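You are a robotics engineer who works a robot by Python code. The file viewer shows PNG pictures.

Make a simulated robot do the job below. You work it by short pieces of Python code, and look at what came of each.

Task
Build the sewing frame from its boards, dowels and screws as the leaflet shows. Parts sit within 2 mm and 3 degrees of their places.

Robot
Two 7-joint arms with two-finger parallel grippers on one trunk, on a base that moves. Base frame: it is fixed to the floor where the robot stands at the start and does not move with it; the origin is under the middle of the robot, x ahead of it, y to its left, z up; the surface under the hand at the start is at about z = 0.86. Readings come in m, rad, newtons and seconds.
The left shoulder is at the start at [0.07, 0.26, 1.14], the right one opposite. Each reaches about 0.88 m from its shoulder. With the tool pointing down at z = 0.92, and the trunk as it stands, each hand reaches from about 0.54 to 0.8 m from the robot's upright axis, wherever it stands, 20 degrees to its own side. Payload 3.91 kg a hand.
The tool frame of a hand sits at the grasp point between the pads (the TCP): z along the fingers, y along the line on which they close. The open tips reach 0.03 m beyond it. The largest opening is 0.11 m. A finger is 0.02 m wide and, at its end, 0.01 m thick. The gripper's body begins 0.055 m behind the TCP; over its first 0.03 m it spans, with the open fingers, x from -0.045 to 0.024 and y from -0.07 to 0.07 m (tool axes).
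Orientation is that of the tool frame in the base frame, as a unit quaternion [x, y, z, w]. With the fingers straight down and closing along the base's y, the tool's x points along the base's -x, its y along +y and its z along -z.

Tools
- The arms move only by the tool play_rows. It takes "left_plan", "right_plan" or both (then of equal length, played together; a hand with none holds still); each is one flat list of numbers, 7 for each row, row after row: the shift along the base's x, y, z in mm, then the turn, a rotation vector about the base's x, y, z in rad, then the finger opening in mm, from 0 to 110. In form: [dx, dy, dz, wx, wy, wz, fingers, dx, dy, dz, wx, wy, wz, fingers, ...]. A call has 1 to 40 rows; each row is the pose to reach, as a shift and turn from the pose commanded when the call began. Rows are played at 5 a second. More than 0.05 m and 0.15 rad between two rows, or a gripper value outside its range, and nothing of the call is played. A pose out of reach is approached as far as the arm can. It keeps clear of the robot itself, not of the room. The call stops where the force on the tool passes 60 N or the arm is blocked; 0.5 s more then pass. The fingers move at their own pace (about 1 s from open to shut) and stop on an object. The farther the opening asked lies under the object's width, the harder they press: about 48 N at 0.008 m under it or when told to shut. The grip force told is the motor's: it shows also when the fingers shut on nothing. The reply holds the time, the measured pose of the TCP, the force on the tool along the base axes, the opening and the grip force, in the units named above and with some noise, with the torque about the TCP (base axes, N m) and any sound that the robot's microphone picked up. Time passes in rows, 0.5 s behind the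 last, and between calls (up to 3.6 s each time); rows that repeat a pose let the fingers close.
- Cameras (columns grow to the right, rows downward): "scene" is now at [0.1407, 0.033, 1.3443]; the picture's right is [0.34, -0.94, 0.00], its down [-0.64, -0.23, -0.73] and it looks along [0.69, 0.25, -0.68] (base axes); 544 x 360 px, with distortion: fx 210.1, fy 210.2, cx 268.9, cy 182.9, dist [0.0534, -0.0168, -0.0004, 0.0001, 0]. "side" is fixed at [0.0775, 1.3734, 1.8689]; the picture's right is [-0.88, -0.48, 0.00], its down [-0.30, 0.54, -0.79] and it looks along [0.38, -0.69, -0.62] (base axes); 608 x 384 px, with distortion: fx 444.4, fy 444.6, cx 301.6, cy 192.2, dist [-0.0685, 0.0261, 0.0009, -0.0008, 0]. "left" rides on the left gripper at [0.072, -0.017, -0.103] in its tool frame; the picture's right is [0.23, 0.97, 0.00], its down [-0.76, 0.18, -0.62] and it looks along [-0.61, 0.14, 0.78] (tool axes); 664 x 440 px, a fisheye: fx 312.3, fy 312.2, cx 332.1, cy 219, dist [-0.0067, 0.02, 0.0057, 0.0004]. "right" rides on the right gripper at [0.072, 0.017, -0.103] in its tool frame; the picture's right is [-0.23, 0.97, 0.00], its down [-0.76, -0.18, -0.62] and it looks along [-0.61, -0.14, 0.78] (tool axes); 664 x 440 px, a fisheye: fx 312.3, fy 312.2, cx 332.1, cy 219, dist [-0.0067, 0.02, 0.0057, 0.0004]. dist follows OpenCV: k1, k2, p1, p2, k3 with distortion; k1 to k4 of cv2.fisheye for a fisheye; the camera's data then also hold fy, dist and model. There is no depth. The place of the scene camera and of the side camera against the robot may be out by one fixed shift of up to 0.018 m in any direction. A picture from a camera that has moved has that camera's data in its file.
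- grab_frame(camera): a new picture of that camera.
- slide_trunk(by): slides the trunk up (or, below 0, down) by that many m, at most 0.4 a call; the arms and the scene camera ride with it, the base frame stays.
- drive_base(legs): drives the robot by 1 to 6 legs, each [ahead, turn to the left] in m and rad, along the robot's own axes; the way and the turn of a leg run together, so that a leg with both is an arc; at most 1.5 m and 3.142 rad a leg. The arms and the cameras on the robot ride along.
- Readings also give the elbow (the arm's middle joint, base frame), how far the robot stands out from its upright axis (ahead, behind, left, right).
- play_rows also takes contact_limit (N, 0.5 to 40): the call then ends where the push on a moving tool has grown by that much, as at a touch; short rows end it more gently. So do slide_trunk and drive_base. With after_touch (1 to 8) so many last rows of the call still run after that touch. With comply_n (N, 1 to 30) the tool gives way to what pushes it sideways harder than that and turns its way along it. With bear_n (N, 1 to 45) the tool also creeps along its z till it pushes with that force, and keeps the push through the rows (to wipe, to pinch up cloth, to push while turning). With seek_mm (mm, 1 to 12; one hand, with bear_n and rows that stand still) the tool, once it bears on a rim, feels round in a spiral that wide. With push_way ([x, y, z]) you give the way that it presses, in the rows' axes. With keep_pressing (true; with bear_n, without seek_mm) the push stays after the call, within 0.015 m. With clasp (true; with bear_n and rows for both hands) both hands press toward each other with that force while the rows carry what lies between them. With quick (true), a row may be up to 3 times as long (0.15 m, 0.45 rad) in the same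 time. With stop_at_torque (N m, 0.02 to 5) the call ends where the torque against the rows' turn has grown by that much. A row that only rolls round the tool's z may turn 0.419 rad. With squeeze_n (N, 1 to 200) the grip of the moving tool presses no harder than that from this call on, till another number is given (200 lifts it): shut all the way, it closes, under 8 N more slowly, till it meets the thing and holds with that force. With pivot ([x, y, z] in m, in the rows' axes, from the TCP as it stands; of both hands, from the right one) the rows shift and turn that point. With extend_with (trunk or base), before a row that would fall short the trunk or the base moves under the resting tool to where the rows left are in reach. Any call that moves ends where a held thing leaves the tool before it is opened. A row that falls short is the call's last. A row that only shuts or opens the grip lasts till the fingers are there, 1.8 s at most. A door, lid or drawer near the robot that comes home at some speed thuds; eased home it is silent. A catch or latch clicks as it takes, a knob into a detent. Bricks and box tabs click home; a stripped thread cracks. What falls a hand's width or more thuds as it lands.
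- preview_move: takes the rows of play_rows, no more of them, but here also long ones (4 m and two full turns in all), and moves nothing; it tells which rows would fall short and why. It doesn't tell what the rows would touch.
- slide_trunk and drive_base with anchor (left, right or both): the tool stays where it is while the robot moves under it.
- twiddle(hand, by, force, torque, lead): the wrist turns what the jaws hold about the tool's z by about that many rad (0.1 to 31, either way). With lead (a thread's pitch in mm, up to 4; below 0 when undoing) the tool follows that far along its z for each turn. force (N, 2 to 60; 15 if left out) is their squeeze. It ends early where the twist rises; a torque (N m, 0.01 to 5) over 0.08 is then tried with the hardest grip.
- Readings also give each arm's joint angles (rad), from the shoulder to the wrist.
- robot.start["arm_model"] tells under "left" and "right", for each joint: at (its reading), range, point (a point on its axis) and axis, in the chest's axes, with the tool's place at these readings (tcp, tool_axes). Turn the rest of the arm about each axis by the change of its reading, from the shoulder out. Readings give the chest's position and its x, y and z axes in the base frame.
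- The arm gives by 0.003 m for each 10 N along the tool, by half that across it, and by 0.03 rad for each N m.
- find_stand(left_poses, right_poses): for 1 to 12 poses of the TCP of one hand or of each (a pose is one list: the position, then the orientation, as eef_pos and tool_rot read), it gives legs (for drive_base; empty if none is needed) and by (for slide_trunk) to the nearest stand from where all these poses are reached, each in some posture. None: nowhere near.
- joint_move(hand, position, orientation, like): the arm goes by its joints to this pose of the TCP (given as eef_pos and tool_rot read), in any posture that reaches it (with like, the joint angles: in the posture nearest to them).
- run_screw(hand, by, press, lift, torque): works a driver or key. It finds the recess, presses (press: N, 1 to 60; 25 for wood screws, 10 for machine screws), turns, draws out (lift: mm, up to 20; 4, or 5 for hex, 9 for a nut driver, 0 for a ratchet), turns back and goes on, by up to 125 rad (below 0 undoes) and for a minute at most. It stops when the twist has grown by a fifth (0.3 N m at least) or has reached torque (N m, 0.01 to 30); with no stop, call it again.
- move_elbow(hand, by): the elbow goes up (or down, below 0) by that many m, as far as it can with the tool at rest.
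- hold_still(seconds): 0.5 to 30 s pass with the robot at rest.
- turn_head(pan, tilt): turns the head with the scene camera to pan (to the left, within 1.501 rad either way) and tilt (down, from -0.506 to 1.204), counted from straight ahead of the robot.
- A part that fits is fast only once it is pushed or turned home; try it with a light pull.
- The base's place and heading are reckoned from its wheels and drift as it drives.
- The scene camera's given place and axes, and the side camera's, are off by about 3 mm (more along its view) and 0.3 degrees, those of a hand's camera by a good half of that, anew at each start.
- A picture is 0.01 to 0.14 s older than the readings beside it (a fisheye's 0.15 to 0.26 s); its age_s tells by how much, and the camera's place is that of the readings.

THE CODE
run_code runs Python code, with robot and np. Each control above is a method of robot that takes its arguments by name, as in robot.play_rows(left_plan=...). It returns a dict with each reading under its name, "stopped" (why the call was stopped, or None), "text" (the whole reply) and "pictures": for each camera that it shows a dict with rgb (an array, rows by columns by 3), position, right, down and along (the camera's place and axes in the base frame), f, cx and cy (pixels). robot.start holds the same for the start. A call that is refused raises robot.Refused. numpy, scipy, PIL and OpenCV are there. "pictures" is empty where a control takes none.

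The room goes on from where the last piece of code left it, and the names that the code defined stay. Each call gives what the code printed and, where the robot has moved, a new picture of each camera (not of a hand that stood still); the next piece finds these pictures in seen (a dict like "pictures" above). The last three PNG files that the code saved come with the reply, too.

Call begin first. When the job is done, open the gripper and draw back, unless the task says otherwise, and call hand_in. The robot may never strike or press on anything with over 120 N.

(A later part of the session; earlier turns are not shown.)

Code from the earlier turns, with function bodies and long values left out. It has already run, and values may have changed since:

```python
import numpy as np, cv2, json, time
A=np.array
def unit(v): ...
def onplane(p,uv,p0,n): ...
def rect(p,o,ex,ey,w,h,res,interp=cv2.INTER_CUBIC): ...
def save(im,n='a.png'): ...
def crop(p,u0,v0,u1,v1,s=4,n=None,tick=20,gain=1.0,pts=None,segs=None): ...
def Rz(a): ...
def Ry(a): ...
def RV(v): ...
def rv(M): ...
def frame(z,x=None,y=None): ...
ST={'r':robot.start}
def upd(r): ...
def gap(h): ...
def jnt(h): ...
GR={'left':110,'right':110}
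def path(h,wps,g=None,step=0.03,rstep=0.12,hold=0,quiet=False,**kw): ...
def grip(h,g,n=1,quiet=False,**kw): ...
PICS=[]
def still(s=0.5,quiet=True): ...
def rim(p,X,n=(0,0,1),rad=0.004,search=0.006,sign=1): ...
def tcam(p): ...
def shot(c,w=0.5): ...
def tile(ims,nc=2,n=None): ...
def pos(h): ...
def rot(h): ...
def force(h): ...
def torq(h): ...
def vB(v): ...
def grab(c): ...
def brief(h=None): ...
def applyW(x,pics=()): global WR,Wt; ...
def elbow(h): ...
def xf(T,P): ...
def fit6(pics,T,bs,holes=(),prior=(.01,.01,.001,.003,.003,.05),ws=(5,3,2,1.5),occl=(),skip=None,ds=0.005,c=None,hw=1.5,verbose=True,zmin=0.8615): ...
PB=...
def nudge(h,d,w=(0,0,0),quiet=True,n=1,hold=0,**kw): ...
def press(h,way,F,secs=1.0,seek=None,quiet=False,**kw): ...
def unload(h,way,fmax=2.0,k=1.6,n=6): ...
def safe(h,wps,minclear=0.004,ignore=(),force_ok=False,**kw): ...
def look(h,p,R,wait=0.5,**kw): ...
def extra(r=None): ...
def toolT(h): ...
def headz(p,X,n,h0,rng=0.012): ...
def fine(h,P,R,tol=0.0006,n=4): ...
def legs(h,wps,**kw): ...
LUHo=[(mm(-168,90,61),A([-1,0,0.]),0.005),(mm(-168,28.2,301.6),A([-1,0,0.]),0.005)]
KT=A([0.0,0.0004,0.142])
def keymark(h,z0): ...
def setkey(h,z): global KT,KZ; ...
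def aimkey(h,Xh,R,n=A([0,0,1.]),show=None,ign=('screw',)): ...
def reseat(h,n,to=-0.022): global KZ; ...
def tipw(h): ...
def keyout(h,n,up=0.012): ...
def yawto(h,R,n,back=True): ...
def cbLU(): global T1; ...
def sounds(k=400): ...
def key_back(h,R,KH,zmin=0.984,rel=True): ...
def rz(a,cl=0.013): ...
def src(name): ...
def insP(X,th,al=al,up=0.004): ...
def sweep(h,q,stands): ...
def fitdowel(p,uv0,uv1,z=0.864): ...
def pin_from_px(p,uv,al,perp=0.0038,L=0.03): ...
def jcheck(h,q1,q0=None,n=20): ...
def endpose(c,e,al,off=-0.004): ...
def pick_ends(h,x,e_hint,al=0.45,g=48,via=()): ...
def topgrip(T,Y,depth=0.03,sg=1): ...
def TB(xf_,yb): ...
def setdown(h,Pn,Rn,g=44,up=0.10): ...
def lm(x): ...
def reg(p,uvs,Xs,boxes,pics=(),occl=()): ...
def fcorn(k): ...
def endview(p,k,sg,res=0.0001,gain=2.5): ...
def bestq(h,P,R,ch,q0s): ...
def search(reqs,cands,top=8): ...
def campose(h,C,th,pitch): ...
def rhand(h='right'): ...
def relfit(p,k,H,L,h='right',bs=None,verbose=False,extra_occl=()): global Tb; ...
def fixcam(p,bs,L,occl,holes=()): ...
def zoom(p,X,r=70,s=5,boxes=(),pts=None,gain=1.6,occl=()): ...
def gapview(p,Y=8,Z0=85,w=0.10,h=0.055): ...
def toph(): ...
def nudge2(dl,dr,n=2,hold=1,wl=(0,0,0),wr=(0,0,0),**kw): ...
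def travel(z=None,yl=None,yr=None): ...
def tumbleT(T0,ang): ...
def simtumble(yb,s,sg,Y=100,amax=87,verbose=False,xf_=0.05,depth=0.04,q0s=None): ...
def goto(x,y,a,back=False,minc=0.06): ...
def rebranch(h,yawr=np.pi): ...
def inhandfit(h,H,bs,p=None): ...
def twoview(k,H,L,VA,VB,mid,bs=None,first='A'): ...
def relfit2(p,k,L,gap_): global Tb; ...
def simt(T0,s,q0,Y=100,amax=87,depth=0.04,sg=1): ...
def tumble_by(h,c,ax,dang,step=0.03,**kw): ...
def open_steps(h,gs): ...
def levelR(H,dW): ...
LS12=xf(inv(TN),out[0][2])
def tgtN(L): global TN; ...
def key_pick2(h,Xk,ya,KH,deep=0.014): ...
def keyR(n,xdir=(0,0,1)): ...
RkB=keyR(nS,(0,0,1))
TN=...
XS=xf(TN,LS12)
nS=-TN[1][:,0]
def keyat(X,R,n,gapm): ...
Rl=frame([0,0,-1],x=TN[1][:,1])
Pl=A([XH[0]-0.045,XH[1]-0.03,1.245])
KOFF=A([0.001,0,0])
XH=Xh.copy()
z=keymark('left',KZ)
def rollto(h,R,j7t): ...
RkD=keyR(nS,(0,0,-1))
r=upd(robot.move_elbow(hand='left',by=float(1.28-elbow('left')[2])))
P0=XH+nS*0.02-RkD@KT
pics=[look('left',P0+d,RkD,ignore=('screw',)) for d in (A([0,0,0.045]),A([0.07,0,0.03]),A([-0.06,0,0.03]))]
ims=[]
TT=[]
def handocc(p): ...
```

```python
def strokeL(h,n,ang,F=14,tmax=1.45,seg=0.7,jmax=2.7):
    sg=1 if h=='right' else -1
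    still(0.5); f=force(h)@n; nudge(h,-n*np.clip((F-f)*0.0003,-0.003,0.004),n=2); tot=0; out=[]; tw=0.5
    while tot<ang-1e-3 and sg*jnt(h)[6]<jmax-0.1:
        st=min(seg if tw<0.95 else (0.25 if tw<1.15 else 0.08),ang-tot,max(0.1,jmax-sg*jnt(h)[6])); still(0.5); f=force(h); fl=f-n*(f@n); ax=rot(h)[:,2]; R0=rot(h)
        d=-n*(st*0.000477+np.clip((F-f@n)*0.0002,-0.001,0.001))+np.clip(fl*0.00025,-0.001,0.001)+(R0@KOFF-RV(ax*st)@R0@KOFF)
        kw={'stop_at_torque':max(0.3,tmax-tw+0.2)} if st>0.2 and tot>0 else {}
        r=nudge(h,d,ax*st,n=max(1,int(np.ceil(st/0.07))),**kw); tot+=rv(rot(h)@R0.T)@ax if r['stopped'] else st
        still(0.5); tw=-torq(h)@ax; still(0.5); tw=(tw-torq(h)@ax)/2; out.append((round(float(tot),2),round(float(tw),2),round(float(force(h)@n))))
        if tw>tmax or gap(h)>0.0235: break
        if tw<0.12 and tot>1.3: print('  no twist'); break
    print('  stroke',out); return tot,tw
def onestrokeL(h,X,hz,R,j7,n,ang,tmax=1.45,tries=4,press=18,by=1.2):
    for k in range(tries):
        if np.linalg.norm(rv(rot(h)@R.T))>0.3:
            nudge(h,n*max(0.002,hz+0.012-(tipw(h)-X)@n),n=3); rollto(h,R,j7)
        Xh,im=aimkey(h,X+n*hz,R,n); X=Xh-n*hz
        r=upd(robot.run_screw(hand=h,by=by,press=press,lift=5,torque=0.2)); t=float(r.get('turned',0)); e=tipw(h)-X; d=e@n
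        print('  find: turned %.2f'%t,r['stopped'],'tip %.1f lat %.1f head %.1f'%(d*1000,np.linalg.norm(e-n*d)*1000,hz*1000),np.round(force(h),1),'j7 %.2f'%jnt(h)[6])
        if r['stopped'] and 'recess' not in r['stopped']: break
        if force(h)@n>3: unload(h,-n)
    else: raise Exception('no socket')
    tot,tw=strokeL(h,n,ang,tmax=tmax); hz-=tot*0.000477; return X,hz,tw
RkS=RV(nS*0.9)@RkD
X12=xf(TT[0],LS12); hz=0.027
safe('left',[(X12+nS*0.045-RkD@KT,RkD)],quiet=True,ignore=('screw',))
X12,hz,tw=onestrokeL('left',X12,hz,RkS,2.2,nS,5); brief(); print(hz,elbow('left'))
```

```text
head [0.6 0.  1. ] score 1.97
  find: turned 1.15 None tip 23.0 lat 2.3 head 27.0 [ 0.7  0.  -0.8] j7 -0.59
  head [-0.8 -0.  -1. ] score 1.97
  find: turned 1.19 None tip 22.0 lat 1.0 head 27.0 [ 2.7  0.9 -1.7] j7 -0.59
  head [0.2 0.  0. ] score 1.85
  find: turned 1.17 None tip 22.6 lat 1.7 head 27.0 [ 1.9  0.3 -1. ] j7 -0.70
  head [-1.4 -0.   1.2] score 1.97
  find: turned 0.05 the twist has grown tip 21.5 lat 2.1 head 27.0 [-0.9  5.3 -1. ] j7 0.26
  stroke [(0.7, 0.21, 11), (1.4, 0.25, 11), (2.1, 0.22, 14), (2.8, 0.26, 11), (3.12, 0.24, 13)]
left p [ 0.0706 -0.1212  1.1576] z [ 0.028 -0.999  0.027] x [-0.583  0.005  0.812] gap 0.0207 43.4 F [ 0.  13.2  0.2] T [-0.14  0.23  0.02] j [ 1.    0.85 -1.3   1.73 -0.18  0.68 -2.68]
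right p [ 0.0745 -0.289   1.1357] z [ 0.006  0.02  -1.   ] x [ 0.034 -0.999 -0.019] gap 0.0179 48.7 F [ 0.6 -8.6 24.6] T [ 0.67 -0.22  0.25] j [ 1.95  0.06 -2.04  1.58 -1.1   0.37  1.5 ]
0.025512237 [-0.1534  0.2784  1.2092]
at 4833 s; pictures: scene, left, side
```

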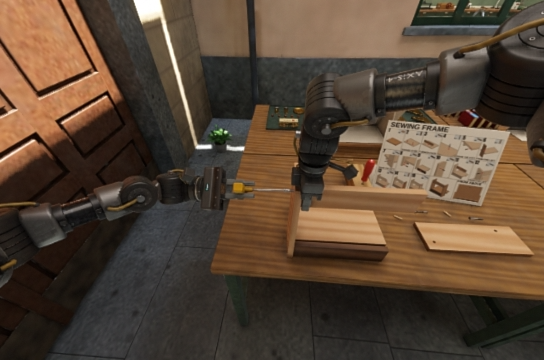

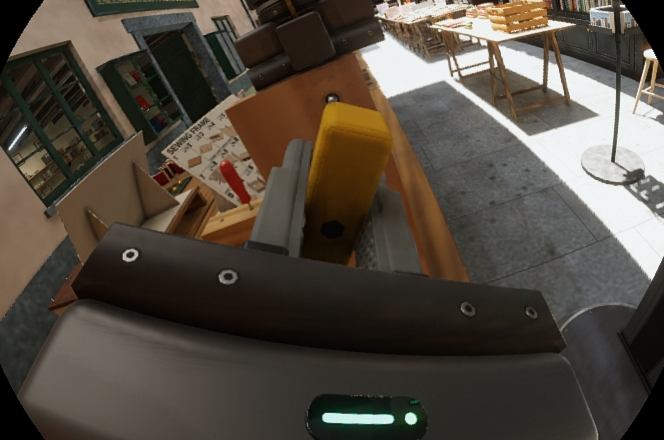

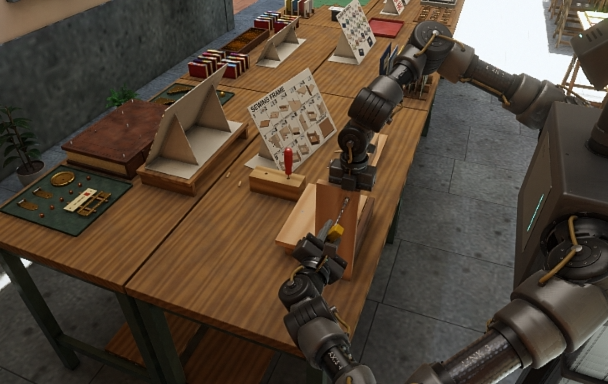

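```python
print('tip',(tipw('left')-X12)@nS)
hz=(tipw('left')-X12)@nS+0.003
keyout('left',nS); rollto('left',RkD,1.2)
r=upd(robot.move_elbow(hand='left',by=float(1.28-elbow('left')[2])))
pv=look('left',X12+nS*(hz+0.02)-RkD@KT+A([0.07,0,0.03]),RkD,ignore=('screw',))
T1=fit6([pv],TN,[PB['LU']],LUHo[:1],c=XS,prior=(.004,.004,.001,.003,.003,.02),occl=handocc(pv)); Xo=xf(T1,LS12)
print('headz',headz(pv,Xo,nS,hz,0.008),hz)
Xh,im=aimkey('left',X12+nS*hz,RkD,nS); X12=Xh-nS*hz
t0=ST['r']['time'] if 'time' in ST['r'] else 0
r=upd(robot.run_screw(hand='left',by=16,press=18,lift=5,torque=2.0)); t=float(r.get('turned',0)); hz-=t*0.000477; extra()
print('turned %.1f head now %.1f'%(t,hz*1000),'tip',np.round((tipw('left')-X12)*1000,1),r['stopped']); brief()
tile([zoom(pv,Xo+nS*0.012,r=30,s=8,pts=[Xo,Xo+nS*0.0235]),im],2,'a.png')
```

```text
tip 0.01962603455082918
untwisted [-0.1   0.08  0.02]
fit n [49] med 0.08 in 0.96 d [-2.   0.9  1. ] [-0.01 -0.02  0.16]
headz (np.float64(0.027326034550829104), np.float32(31.270836)) 0.02262603455082918
  head [ 2.   0.1 -0.4] score 2.01
  >> right_still pressing with: 25 | turned: 2.618
turned 2.6 head now 21.4 tip [-1.4 23.8  0.6] None
left p [ 0.0685 -0.1167  1.1646] z [ 0.038 -0.999 -0.019] x [-0.727 -0.041  0.685] gap 0.0207 43.9 F [ 0.2 -0.2 -0.9] T [ 0.06 -0.02 -0.02] j [ 1.4   0.87 -1.94  1.76  0.3   0.64 -2.66]
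right p [ 0.0748 -0.2886  1.1342] z [ 0.003  0.017 -1.   ] x [ 0.033 -0.999 -0.017] gap 0.0179 47.6 F [ 1.2 -2.8 22.7] T [ 0.08 -0.03 -0.03] j [ 1.95  0.05 -2.03  1.58 -1.11  0.38  1.5 ]
at 4913 s; pictures: scene, left, side, a.png
```

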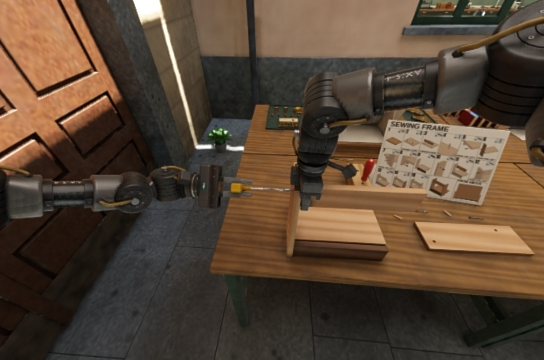

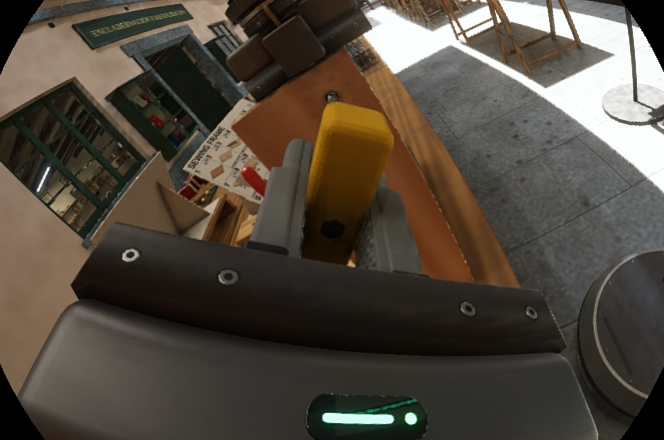

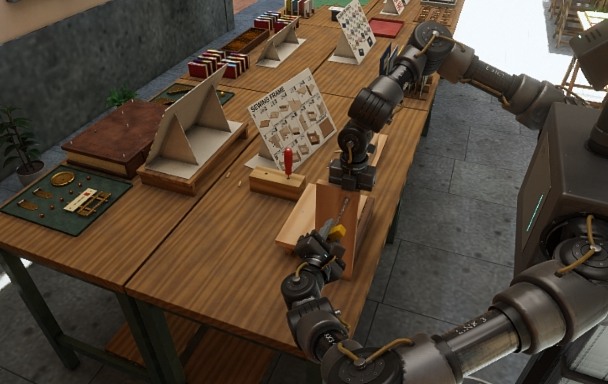

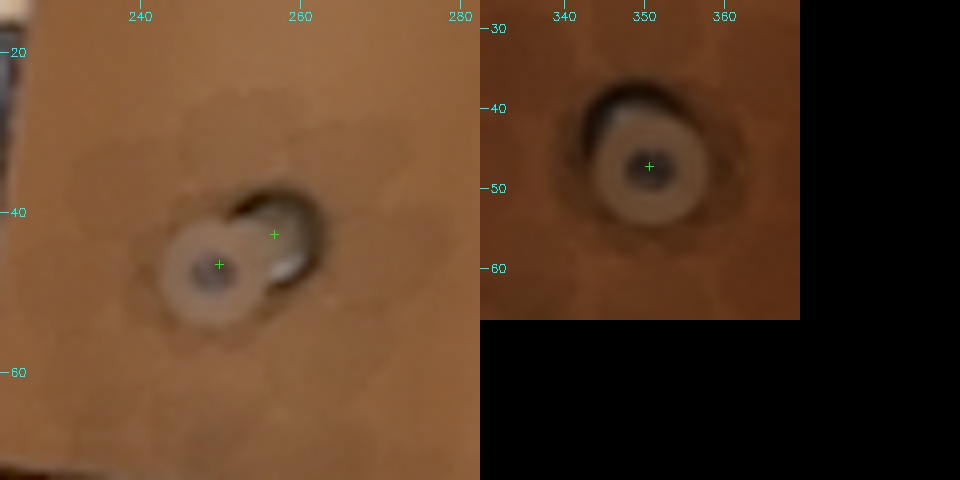

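```python
def tipd(X,n,h='left'):
    e=tipw(h)-X; d=e@n; return d,e-n*d
press('left',-nS,8,secs=1.6); print(tipd(X12,nS))
def rollpress(h,n,ang,F,step=0.1):
    ax=rot(h)[:,2]; k=max(1,int(np.ceil(abs(ang)/step))); R0=rot(h); rows=[]
    for i in range(1,k+1):
        w=ax*ang*i/k; d=R0@KOFF-RV(w)@R0@KOFF
        rows+=list(WR.T@d*1000)+list(WR.T@w)+[GR[h]]
    rows+=rows[-7:]*2
    return upd(robot.play_rows(**{h+'_plan':[float(x) for x in rows]},bear_n=F,push_way=vB(-n)))
r=rollpress('left',nS,0.2,8); still(0.5); print(tipd(X12,nS),force('left'),torq('left'),r['stopped'],jnt('left')[6])
```

```text
press moved [ 1.  -5.2 -0.3] F [-0.   4.6 -1.1] T [0.05 0.02 0.04] None
  >> right_still pressing with: 25
(np.float64(0.018613572867856316), array([ 0.0004,  0.    , -0.0004]))
(np.float64(0.019256832551158693), array([ 0.0006,  0.    , -0.0004])) [ 0.1493  7.7416 -0.69  ] [-0.0098  0.2615  0.08  ] None -2.841
at 4917 s; pictures: scene, left, side
```

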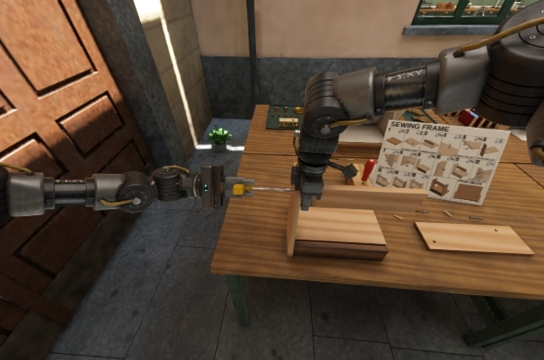

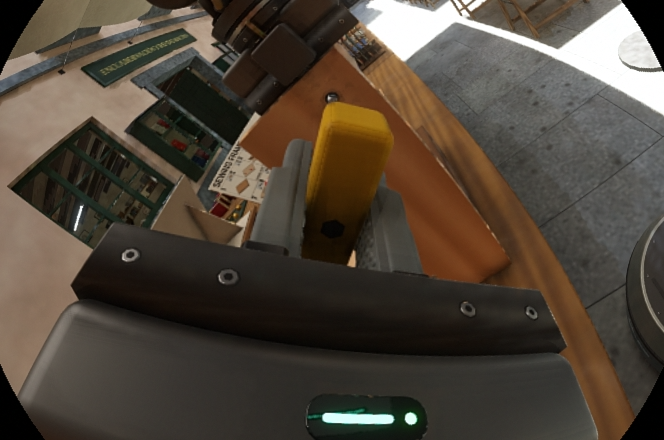

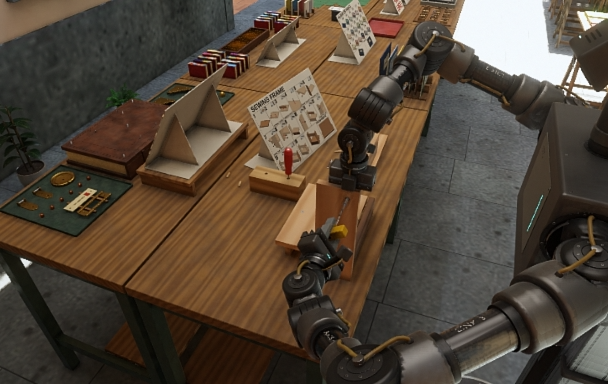

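```python
def meantip(h,k=3):
    T=[]
    for i in range(k): still(0.5); T.append(tipw(h))
    return np.mean(T,0)
def twist(h):
    ax=rot(h)[:,2]; still(0.5); return -torq(h)@ax
def cyc_out(h,n,flats=5):
    """from the engaged state: gives the socket's bottom and the new roll"""
    ax=rot(h)[:,2]
    for i in range(4):
        t=twist(h)
        if t<0.1: break
        nudge(h,[0,0,0],-ax*max(0.02,t*0.04))
    unload(h,-n,2.5); f=force(h); fl=f-n*(f@n)
    S=meantip(h)+np.clip(fl*0.0003,-0.0006,0.0006); R0=rot(h)
    nudge(h,n*0.011,n=4)
    R1=frame(-n,x=R0[:,0]); a=flats*np.pi/3; k=int(np.ceil(a/1.1))
    P=lambda R:S+n*0.011-R@(KT+KOFF)
    wps=[(P(RV(n*a*i/k)@R1),RV(n*a*i/k)@R1) for i in range(1,k+1)]
    path(h,wps,rstep=0.14,quiet=True); return S,wps[-1][1]
def cyc_in(h,n,S,R,F=7):
    P=S+n*0.0075-R@(KT+KOFF)
    nudge(h,P-pos(h),rv(R@rot(h).T),n=2,hold=1)
    for i in range(3):
        e=S+n*0.0075-meantip(h,3); el=e-n*(e@n)
        if np.linalg.norm(el)<0.0004: break
        nudge(h,e*0.85,hold=1)
    press(h,-n,F,secs=2.0,quiet=True); d,l=tipd(S,n,h); print('  in: depth %.1f lat'%(d*1000),np.round(l*1000,1),np.round(force(h),1),end=' ')
    tot=0
    for i in range(4):
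        rollpress(h,n,0.3,F); tot+=0.3; t=twist(h); d,l=tipd(S,n,h); print('| %.2f %.1f'%(t,d*1000),end=' ')
        if t>0.15 and d<0.0012: print(); return True
    print(); return False
def cyc_turn(h,n,F=12,tmax=1.45,jmax=2.62):
    sg=1 if h=='right' else -1; tot=0; out=[]; tw=twist(h)
    while sg*jnt(h)[6]<jmax-0.08:
        st=min(1.3 if tw<0.9 and tot>0 else 0.5 if tw<1.0 else 0.2 if tw<1.15 else 0.08,jmax-sg*jnt(h)[6]); R0=rot(h)
        f=force(h); fl=f-n*(f@n)
        if np.linalg.norm(fl)>2: nudge(h,np.clip(fl*0.0003,-0.001,0.001))
        r=rollpress(h,n,st,F,0.08); tot+=st; tw=twist(h); out.append((round(float(tot),2),round(float(tw),2)))
        if r['stopped']: print(r['stopped']); break
        if tw>tmax or tw<0.1 or gap(h)>0.0235: break
    print('  turn',out,'F',np.round(force(h),1),'j7 %.2f elbow %.2f'%(jnt(h)[6],elbow(h)[2])); return tot,tw
S,Rn=cyc_out('left',nS); brief('left'); print(tipd(X12,nS))
ok=cyc_in('left',nS,S,Rn)
if ok: tot,tw=cyc_turn('left',nS); print(tipd(X12,nS))
brief('right')
```

```text
left p [ 0.073  -0.1088  1.1633] z [ 0.025 -1.    -0.008] x [-0.891 -0.019 -0.453] gap 0.0207 43.1 F [ 0.4 -0.2 -0.9] T [ 0.03 -0.02  0.02] j [ 0.94  0.86 -1.14  1.73 -0.36  0.69  2.14]
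(np.float64(0.03156470482222213), array([ 0.0026,  0.0001, -0.0007]))
  in: depth -0.7 lat [ 0.1 -0.   2.1] [-0.1  4.   0.1] | 0.25 -0.1 
  turn [(0.5, 0.31), (1.8, 0.31), (3.1, 0.33), (4.4, 0.34), (4.65, 0.29)] F [ 0.9 12.1 -0.2] j7 -2.61 elbow 1.26
(np.float64(0.01589092609979526), array([ 0.001 ,  0.    , -0.0014]))
right p [ 0.0747 -0.2889  1.1347] z [ 0.    0.02 -1.  ] x [ 0.033 -0.999 -0.02 ] gap 0.0179 47.7 F [-0.1 -8.1 24.3] T [0.32 0.42 0.06] j [ 1.95  0.06 -2.03  1.58 -1.11  0.38  1.5 ]
at 4958 s; pictures: scene, left, side
```

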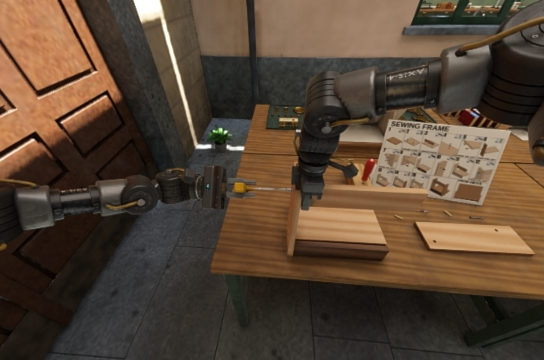

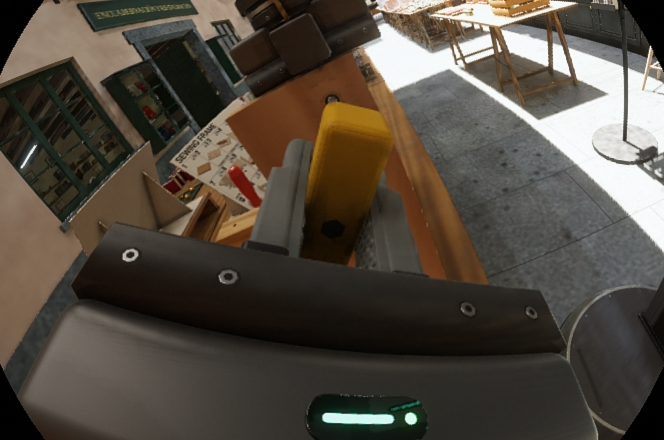

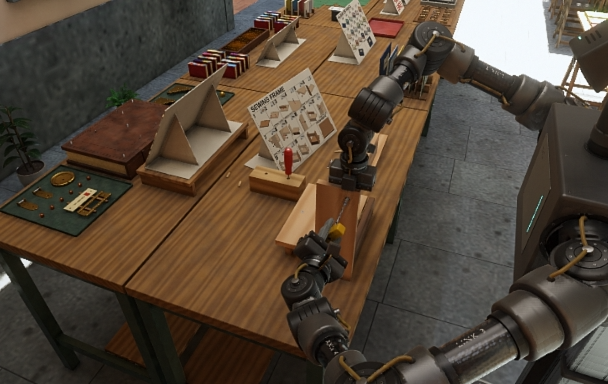

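```python
def keychk(h):
    p=grab(h); tp=tcam(p); m=rim(tp,A([0,0.0002,KZ]),(0,0,-1),rad=0.0039,search=0.005); z=onplane(tp,m[0],[0,0,0],[1,0,0])[2]
    return z
def cycles(h,n,X,N,tmax=1.45,F=12):
    for c in range(N):
        z=keychk(h)
        if abs(z-KZ)>0.0005: print('  key slid to %.1f'%(z*1000)); setkey(h,z)
        if z>-0.004: print('key too far out'); return None
        S,Rn=cyc_out(h,n); z=keychk(h)
        if abs(z-KZ)>0.0005: print('  key slid (out) to %.1f'%(z*1000)); setkey(h,z)
        if not cyc_in(h,n,S,Rn): print('not engaged'); return None
        tot,tw=cyc_turn(h,n,F=F,tmax=tmax); print('  tip depth %.1f'%(tipd(X,n,h)[0]*1000))
        if tw>tmax or tw<0.1 or gap(h)>0.0235: return tw
    return tw
cycles('left',nS,X12,4); brief()
```

```text
in: depth 2.4 lat [-0.8 -0.  -0. ] [ 0.   4.7 -0.3] | 0.03 2.1 | -0.02 2.6 | 0.01 2.5 | -0.00 2.5 
not engaged
left p [ 0.0706 -0.1213  1.1613] z [ 0.027 -1.    -0.005] x [-0.203 -0.001 -0.979] gap 0.0207 43.4 F [-2.   7.6 -0.6] T [ 0.01 -0.   -0.18] j [ 0.89  0.82 -1.05  1.74 -0.44  0.65  1.21]
right p [ 0.0742 -0.2885  1.1344] z [ 0.003  0.017 -1.   ] x [ 0.03  -0.999 -0.017] gap 0.0179 47.5 F [ 1.5 -6.  23.9] T [0.2  0.53 0.04] j [ 1.95  0.05 -2.03  1.58 -1.11  0.38  1.5 ]
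at 4985 s; pictures: scene, left, side
```

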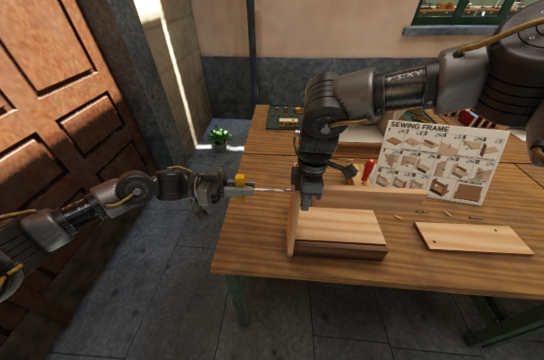

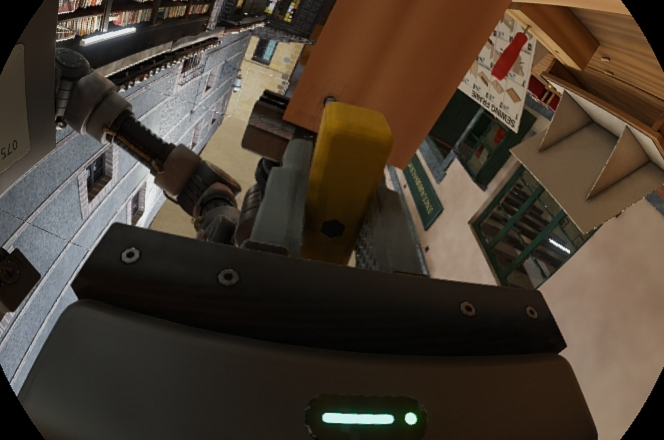

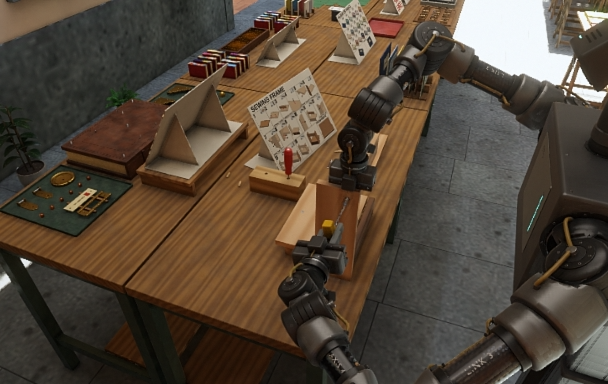

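```python
S=meantip('left')-nS*0.0025+A([0.0006,0,0])
Rn=frame(-nS,x=(RV(nS*1.2)@rot('left'))[:,0])
unload('left',-nS,1.5); nudge('left',nS*0.004,n=2); path('left',[(S+nS*0.0075-Rn@(KT+KOFF),Rn)],rstep=0.14,quiet=True)
BIAS=A([0,0,0.0015])
def cyc_in(h,n,S,R,F=7,seek=3):
    global BIAS
    S1=S+BIAS
    P=S1+n*0.0075-R@(KT+KOFF)
    nudge(h,P-pos(h),rv(R@rot(h).T),n=2,hold=1)
    for i in range(3):
        e=S1+n*0.0075-meantip(h,3); el=e-n*(e@n)
        if np.linalg.norm(el)<0.0004: break
        nudge(h,e*0.85,hold=1)
    press(h,-n,F,secs=2.0,quiet=True); e=meantip(h,2)-S; d=e@n; print('  in: depth %.1f lat'%(d*1000),np.round((e-n*d)*1000,1),np.round(force(h),1),end=' ')
    if d>0.0012:
        r=press(h,-n,9,secs=1.0,seek=seek,quiet=True); e=meantip(h,2)-S; d=e@n; print('\n  seek: depth %.1f lat'%(d*1000),np.round((e-n*d)*1000,1),np.round(force(h),1),r['stopped'],end=' ')
    for i in range(4):
        rollpress(h,n,0.3,F); t=twist(h); d,l=tipd(S,n,h); print('| %.2f %.1f'%(t,d*1000),end=' ')
        if t>0.15 and d<0.0014:
            if i==0: f=force(h); BIAS=0.5*BIAS+0.5*(e-n*(e@n)); print('bias',np.round(BIAS*1000,1),end='')
            print(); return True
    print(); return False
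ok=cyc_in('left',nS,S,Rn)
if ok: tot,tw=cyc_turn('left',nS); print(tipd(X12,nS))
```

```text
in: depth -0.0 lat [-0.8 -0.   2.6] [-1.1  6.4 -0.3] | 0.35 -0.1 bias [-0.4 -0.   2. ]
  turn [(0.5, 0.34), (1.8, 0.36), (3.1, 0.44), (4.4, 0.42), (4.88, 0.44)] F [ 0.2 11.6 -0.9] j7 -2.60 elbow 1.24
(np.float64(0.012063153979260976), array([ 0.0004,  0.    , -0.0005]))
at 5020 s; pictures: scene, left, side
```

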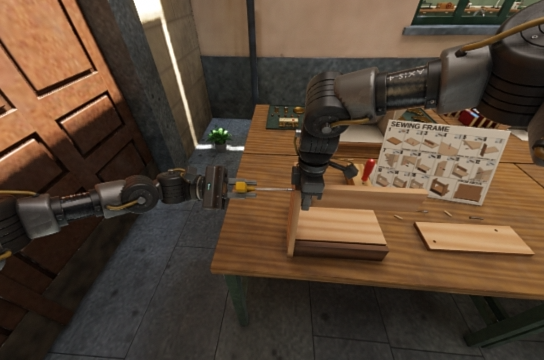

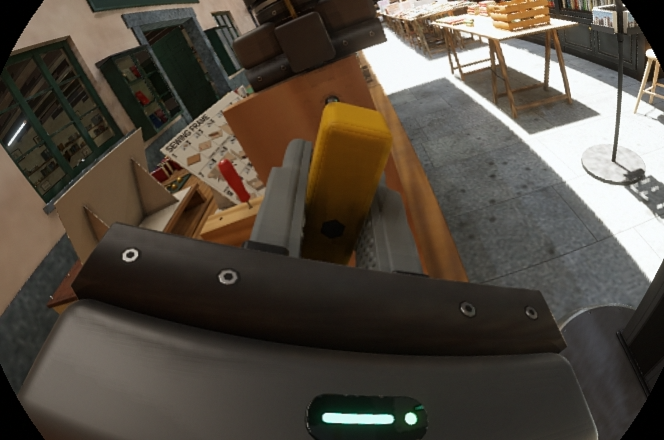

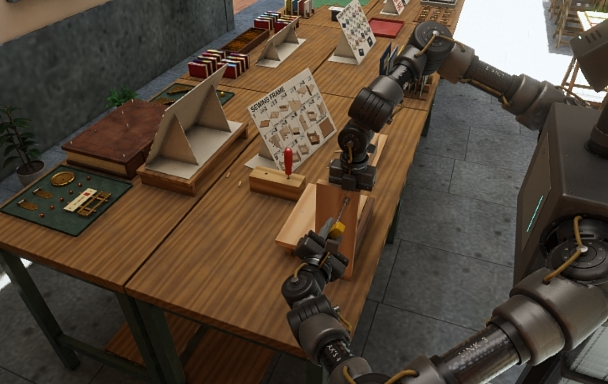

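```python
def cycles(h,n,X,N,tmax=1.45,F=12):
    global S,Rn
    for c in range(N):
        z=keychk(h)
        if abs(z-KZ)>0.0005: print('  key slid to %.1f'%(z*1000)); setkey(h,z)
        if z>-0.004: print('key too far out'); return None
        S,Rn=cyc_out(h,n); z=keychk(h)
        if abs(z-KZ)>0.0005: print('  key slid (out) to %.1f'%(z*1000)); setkey(h,z)
        if not cyc_in(h,n,S,Rn): print('not engaged'); return None
        tot,tw=cyc_turn(h,n,F=F,tmax=tmax); print('  tip depth %.1f'%(tipd(X,n,h)[0]*1000))
        if tw>tmax or tw<0.1 or gap(h)>0.0235: return tw
    return tw
cycles('left',nS,X12,3); brief()
```

```text
in: depth 2.5 lat [ 0.1 -0.   1.8] [ 0.3  6.3 -0.9] 
  seek: depth -0.2 lat [-1.4 -0.   0.2] [ 1.9  6.5 -4.3] None | 0.33 0.3 bias [-0.9 -0.   1.1]
  turn [(0.5, 0.15), (1.8, 0.31), (3.1, 0.41), (4.4, 0.43), (4.93, 0.45)] F [-0.8 12.2 -1.8] j7 -2.59 elbow 1.24
  tip depth 10.8
  in: depth 3.3 lat [-1.3 -0.   0. ] [-1.2  6.1 -0.4] 
  seek: depth 0.5 lat [ 0.1 -0.   0.8] [0.  8.5 1.1] None | 0.47 0.4 bias [-0.4 -0.   1. ]
  turn [(0.5, 0.48), (1.8, 0.54), (3.1, 0.57), (4.4, 0.56), (4.93, 0.55)] F [-0.5 12.3 -1.7] j7 -2.60 elbow 1.22
  tip depth 7.9
  in: depth 0.6 lat [ 0.6  0.  -1.3] [ 0.1  8.1 -1.5] | 0.59 0.4 bias [ 0.1  0.  -0.1]
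  turn [(0.5, 0.61), (1.8, 0.56), (3.1, 0.64), (4.4, 0.66), (4.96, 0.7)] F [-1.6 12.3  0.7] j7 -2.59 elbow 1.21
  tip depth 5.2
left p [ 0.0695 -0.1353  1.1614] z [ 0.052 -0.999 -0.002] x [-0.513 -0.028  0.858] gap 0.0208 43.2 F [-1.6 12.3  0.7] T [-0.18  0.7   0.  ] j [ 0.99  0.84 -1.26  1.78 -0.23  0.6  -2.59]
right p [ 0.0753 -0.2905  1.1343] z [ 0.003  0.02  -1.   ] x [ 0.03  -0.999 -0.02 ] gap 0.0179 47.5 F [ 0.6 -8.7 23.9] T [-0.12  0.2  -0.12] j [ 1.95  0.06 -2.03  1.58 -1.11  0.37  1.5 ]
at 5192 s; pictures: scene, left, side
```

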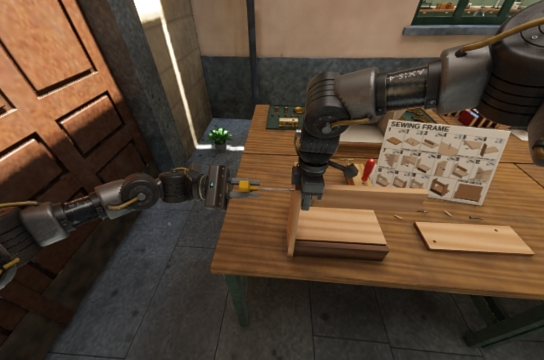

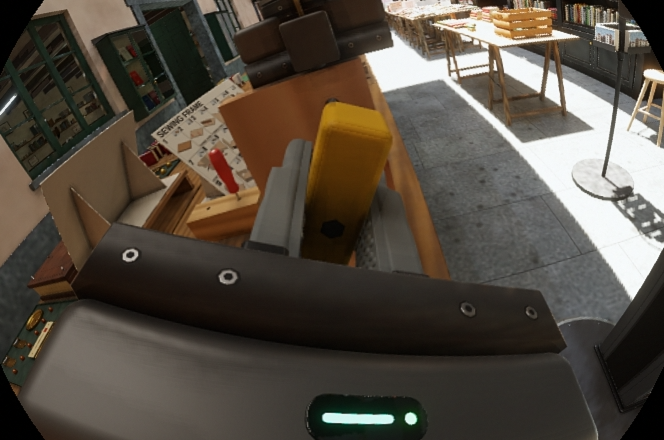

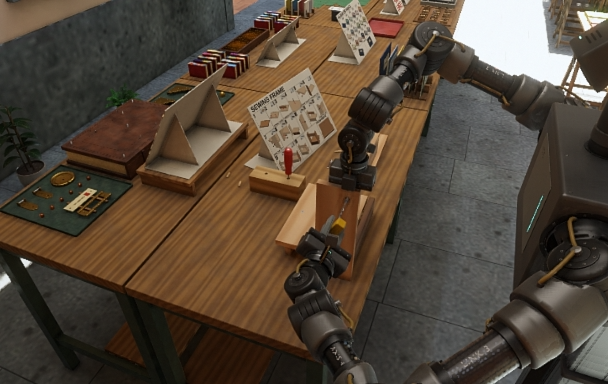

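```python
BIAS=A([-0.0003,0,0.0008])
cycles('left',nS,X12,2); brief()
S,Rn=cyc_out('left',nS)
pv=look('left',pos('left')+nS*0.012+A([0.08,0,0.0]),rot('left'),ignore=('screw',))
T1=fit6([pv],TN,[PB['LU']],LUHo[:1],c=XS,prior=(.004,.004,.001,.003,.003,.02),occl=handocc(pv)); Xo=xf(T1,LS12)
print('headz',headz(pv,Xo,nS,0.006,0.008),'socket bottom',(S-X12)@nS)
save(zoom(pv,Xo,r=20,s=14,pts=[Xo,Xo+nS*0.005]),'a.png')
```

```text
in: depth -0.8 lat [-0.6 -0.  -0.4] [-1.4  6.2 -0.2] | 0.60 -1.0 bias [-0.4 -0.   0.2]
  turn [(0.5, 0.62), (1.8, 0.64), (3.1, 0.68), (4.4, 0.71), (4.94, 0.8)] F [ 0.6 11.5 -0.6] j7 -2.59 elbow 1.20
  tip depth 2.5
  key slid (out) to -15.4
  in: depth -9.0 lat [ 0.1 -0.   1.3] [-0.9  5.9 -0.4] | 0.04 -8.6 | 0.03 -8.6 | 0.06 -9.2 | 0.06 -8.1 
not engaged
left p [ 0.0694 -0.1432  1.1651] z [ 0.021 -1.     0.023] x [-0.389 -0.029 -0.921] gap 0.021 43.7 F [-4.4  6.6  2.8] T [-0.34  0.04 -0.51] j [ 0.69  0.62 -0.6   1.71 -0.86  0.53  1.24]
right p [ 0.0753 -0.2893  1.1358] z [ 0.002  0.016 -1.   ] x [ 0.033 -0.999 -0.015] gap 0.0179 48.0 F [ 3.5 -5.5 25.2] T [0.34 0.33 0.08] j [ 1.95  0.05 -2.03  1.58 -1.11  0.38  1.49]
fit n [108] med 0.13 in 0.83 d [-1.9 -0.   1. ] [ 0.01 -0.03 -0.25]
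headz (np.float64(0.007400000000000004), np.float32(32.1158)) socket bottom -0.004641918414576416
at 5279 s; pictures: scene, left, side, a.png
```

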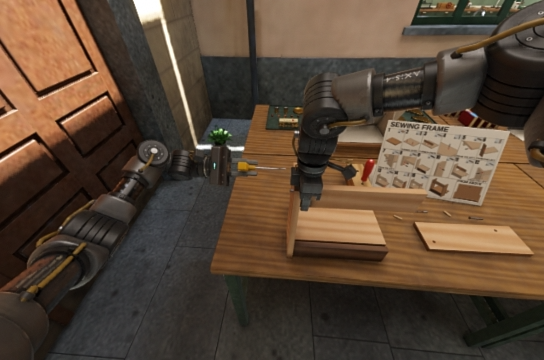

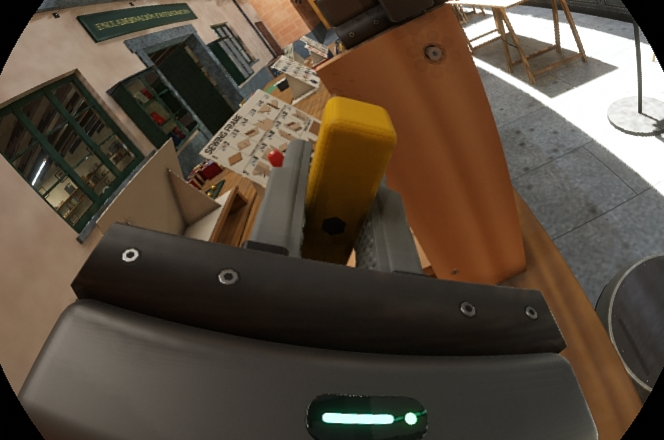

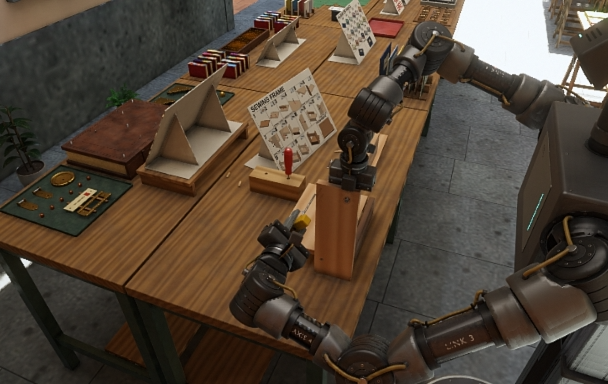

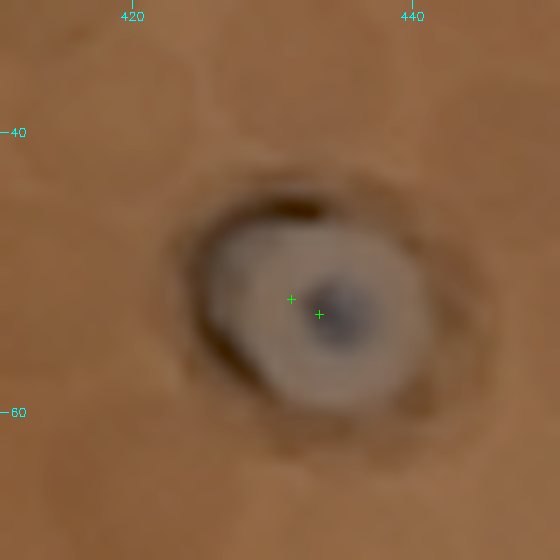

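```python
brief(); print(elbow('left'))
nudge('left',nS*0.02,n=2)
rollto('left',RkD,1.2); 
r=upd(robot.move_elbow(hand='left',by=float(1.28-elbow('left')[2]))); brief('left')
pk=shot('left')
refs=[q for q in PICS if q['name']=='left'][-45:]
def keyfit(p,x0,show=False):
    tp=tcam(p)
    m=rim(tp,A([x0[0],0.0002,x0[1]]),(0,0,-1),rad=0.0039,search=0.004)
    def box(x):
        R=Ry(x[2]); return [(A([x[0],x[3],x[1]])+R@A([0,0,0.0118]),R,A([0.0365,0.0102,0.0112]))]
    return m,box
print([(q['id'],np.round(rim(tcam(q),A([0,0.0002,-0.017]),(0,0,-1),rad=0.0039,search=0.004)[0],1)) for q in refs[::4]])
q0=pics[0]
tile([crop(q0,290,80,410,270,5,gain=1.8),crop(pk,290,80,410,270,5,gain=1.8)],2,'a.png')
```

```text
left p [ 0.1547 -0.1201  1.1645] z [ 0.031 -1.    -0.001] x [-0.702 -0.022  0.712] gap 0.021 43.7 F [-0.   0.2 -0.5] T [0.   0.   0.02] j [ 0.88  0.45 -0.47  1.18 -1.28  0.58  2.84]
right p [ 0.0752 -0.2888  1.1359] z [ 0.003  0.014 -1.   ] x [ 0.033 -0.999 -0.014] gap 0.0179 48.0 F [ 1.  -2.9 24.2] T [0.27 0.24 0.04] j [ 1.95  0.05 -2.03  1.58 -1.11  0.37  1.5 ]
[-0.1004  0.1664  1.1529]
left p [ 0.1541 -0.0999  1.1639] z [ 0.038 -0.999 -0.001] x [-0.003  0.001 -1.   ] gap 0.021 43.2 F [ 0.4  0.7 -1.1] T [ 0.01 -0.    0.03] j [ 1.36  0.73 -1.88  1.38  0.38  0.88  1.46]
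[(408, array([341.4, 231.6])), (413, array([350.6, 227.7])), (418, array([335.9, 243.6])), (423, array([336.6, 242.4])), (427, array([332. , 230.3])), (436, array([332.1, 230.3])), (440, array([332.1, 229.2])), (444, array([332.1, 229.2])), (448, array([332.2, 228.8])), (452, array([332.2, 228.8])), (456, array([332.2, 228.8])), (460, array([333.4, 225.2]))]
at 5286 s; pictures: scene, left, side, a.png
```

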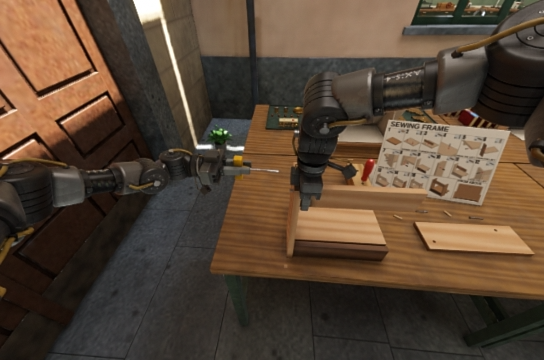

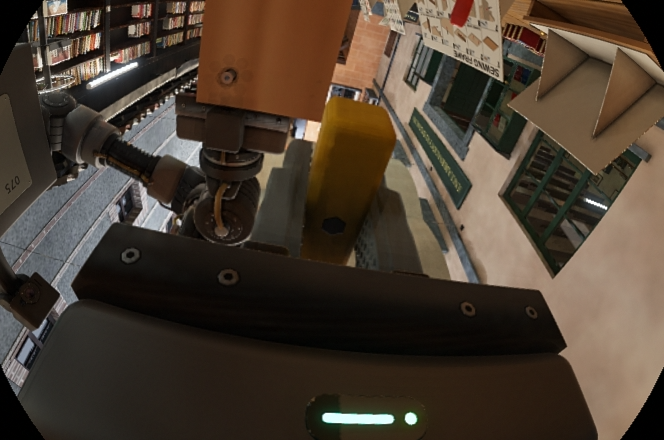

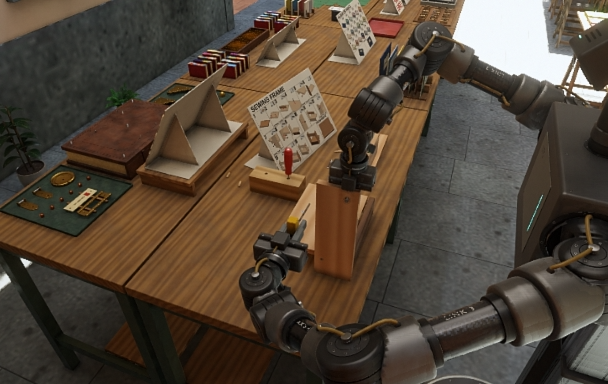

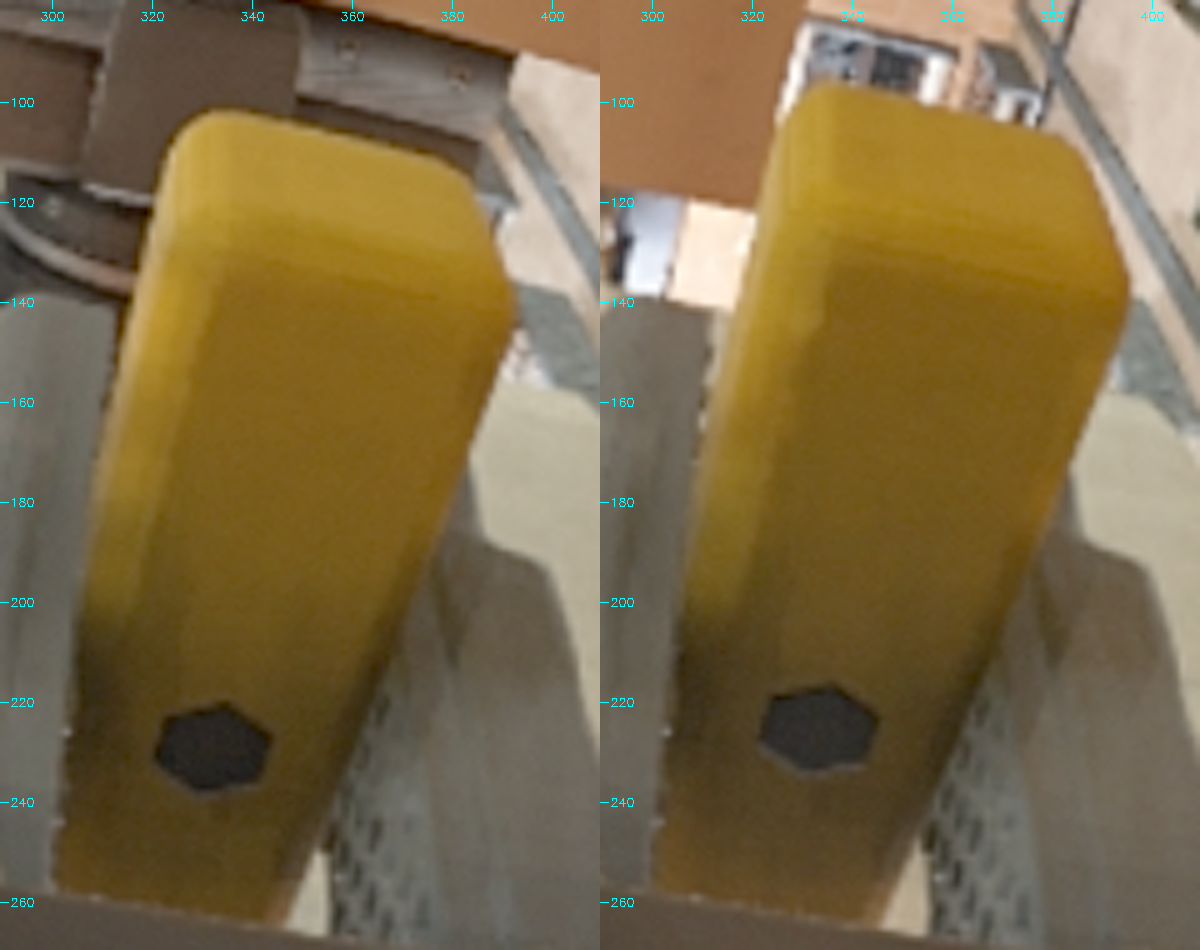

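```python
setkey('left',-0.0155)
def unhold():
    nudge('right',[0,0,0.001]); unload('right',[0,0,-1],3.0,k=3.0); grip('right',44,2,quiet=True); nudge('right',[0,0,0.125],n=8); brief('right')
unhold()
legs('right',[(A([0.05,-0.3,1.28]),Rz(-0.8)@Rl),(Pl+A([0,0.02,0.02]),Rl)]); grip('right',0,1,quiet=True)
def keyview(R,j7):
    rollto('left',R,j7); P=X12+nS*0.03-R@KT; safe('left',[(P,R)],quiet=True,ignore=('screw',)); fine('left',P,R,n=2)
    p=shot('right'); TT_=toolT('left')
    # picture of the plane through the tool's axis: columns along tool z, rows along world x
    ex=-unit(np.cross(TT_[1][:,2],[0,0,1.])); 
    im=np.ascontiguousarray(rect(p,TT_[0]-TT_[1][:,2]*0.03+ex*0.02,TT_[1][:,2],-ex,0.17,0.04,0.0001*1.25))
    ov=im.copy()
    for k in range(0,41,2): cv2.line(ov,(0,int(k/0.125)),(im.shape[1],int(k/0.125)),(0,255,255) if k!=20 else (255,0,0),1)
    for k in range(0,171,10): cv2.line(ov,(int(k/0.125),0),(int(k/0.125),im.shape[0]),(0,255,255),1); cv2.putText(ov,str(k-30),(int(k/0.125)+2,12),0,0.5,(255,255,255),1)
    return cv2.addWeighted(im,0.7,ov,0.3,0),ex
RkA=keyR(nS,TN[1][:,1]); RkA2=keyR(nS,-TN[1][:,1])
i1,ex=keyview(RkA,-0.4); i2,_=keyview(RkA2,2.7); i3,_=keyview(RkD,1.2); print(ex,jnt('left'))
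tile([i1,i2,i3],1,'a.png')
```

```text
right p [ 0.0755 -0.2888  1.2586] z [ 0.004  0.007 -1.   ] x [ 0.03  -1.    -0.007] gap 0.0435 0.0 F [ 0.2 -0.7 -0.1] T [ 0.03  0.01 -0.01] j [ 2.17  0.04 -1.96  1.51 -1.24  0.62  1.42]
[ 0.9996  0.0287 -0.    ] [ 1.358  0.89  -1.892  1.759  0.271  0.677  1.29 ]
at 5317 s; pictures: scene, right, left, side, a.png
```

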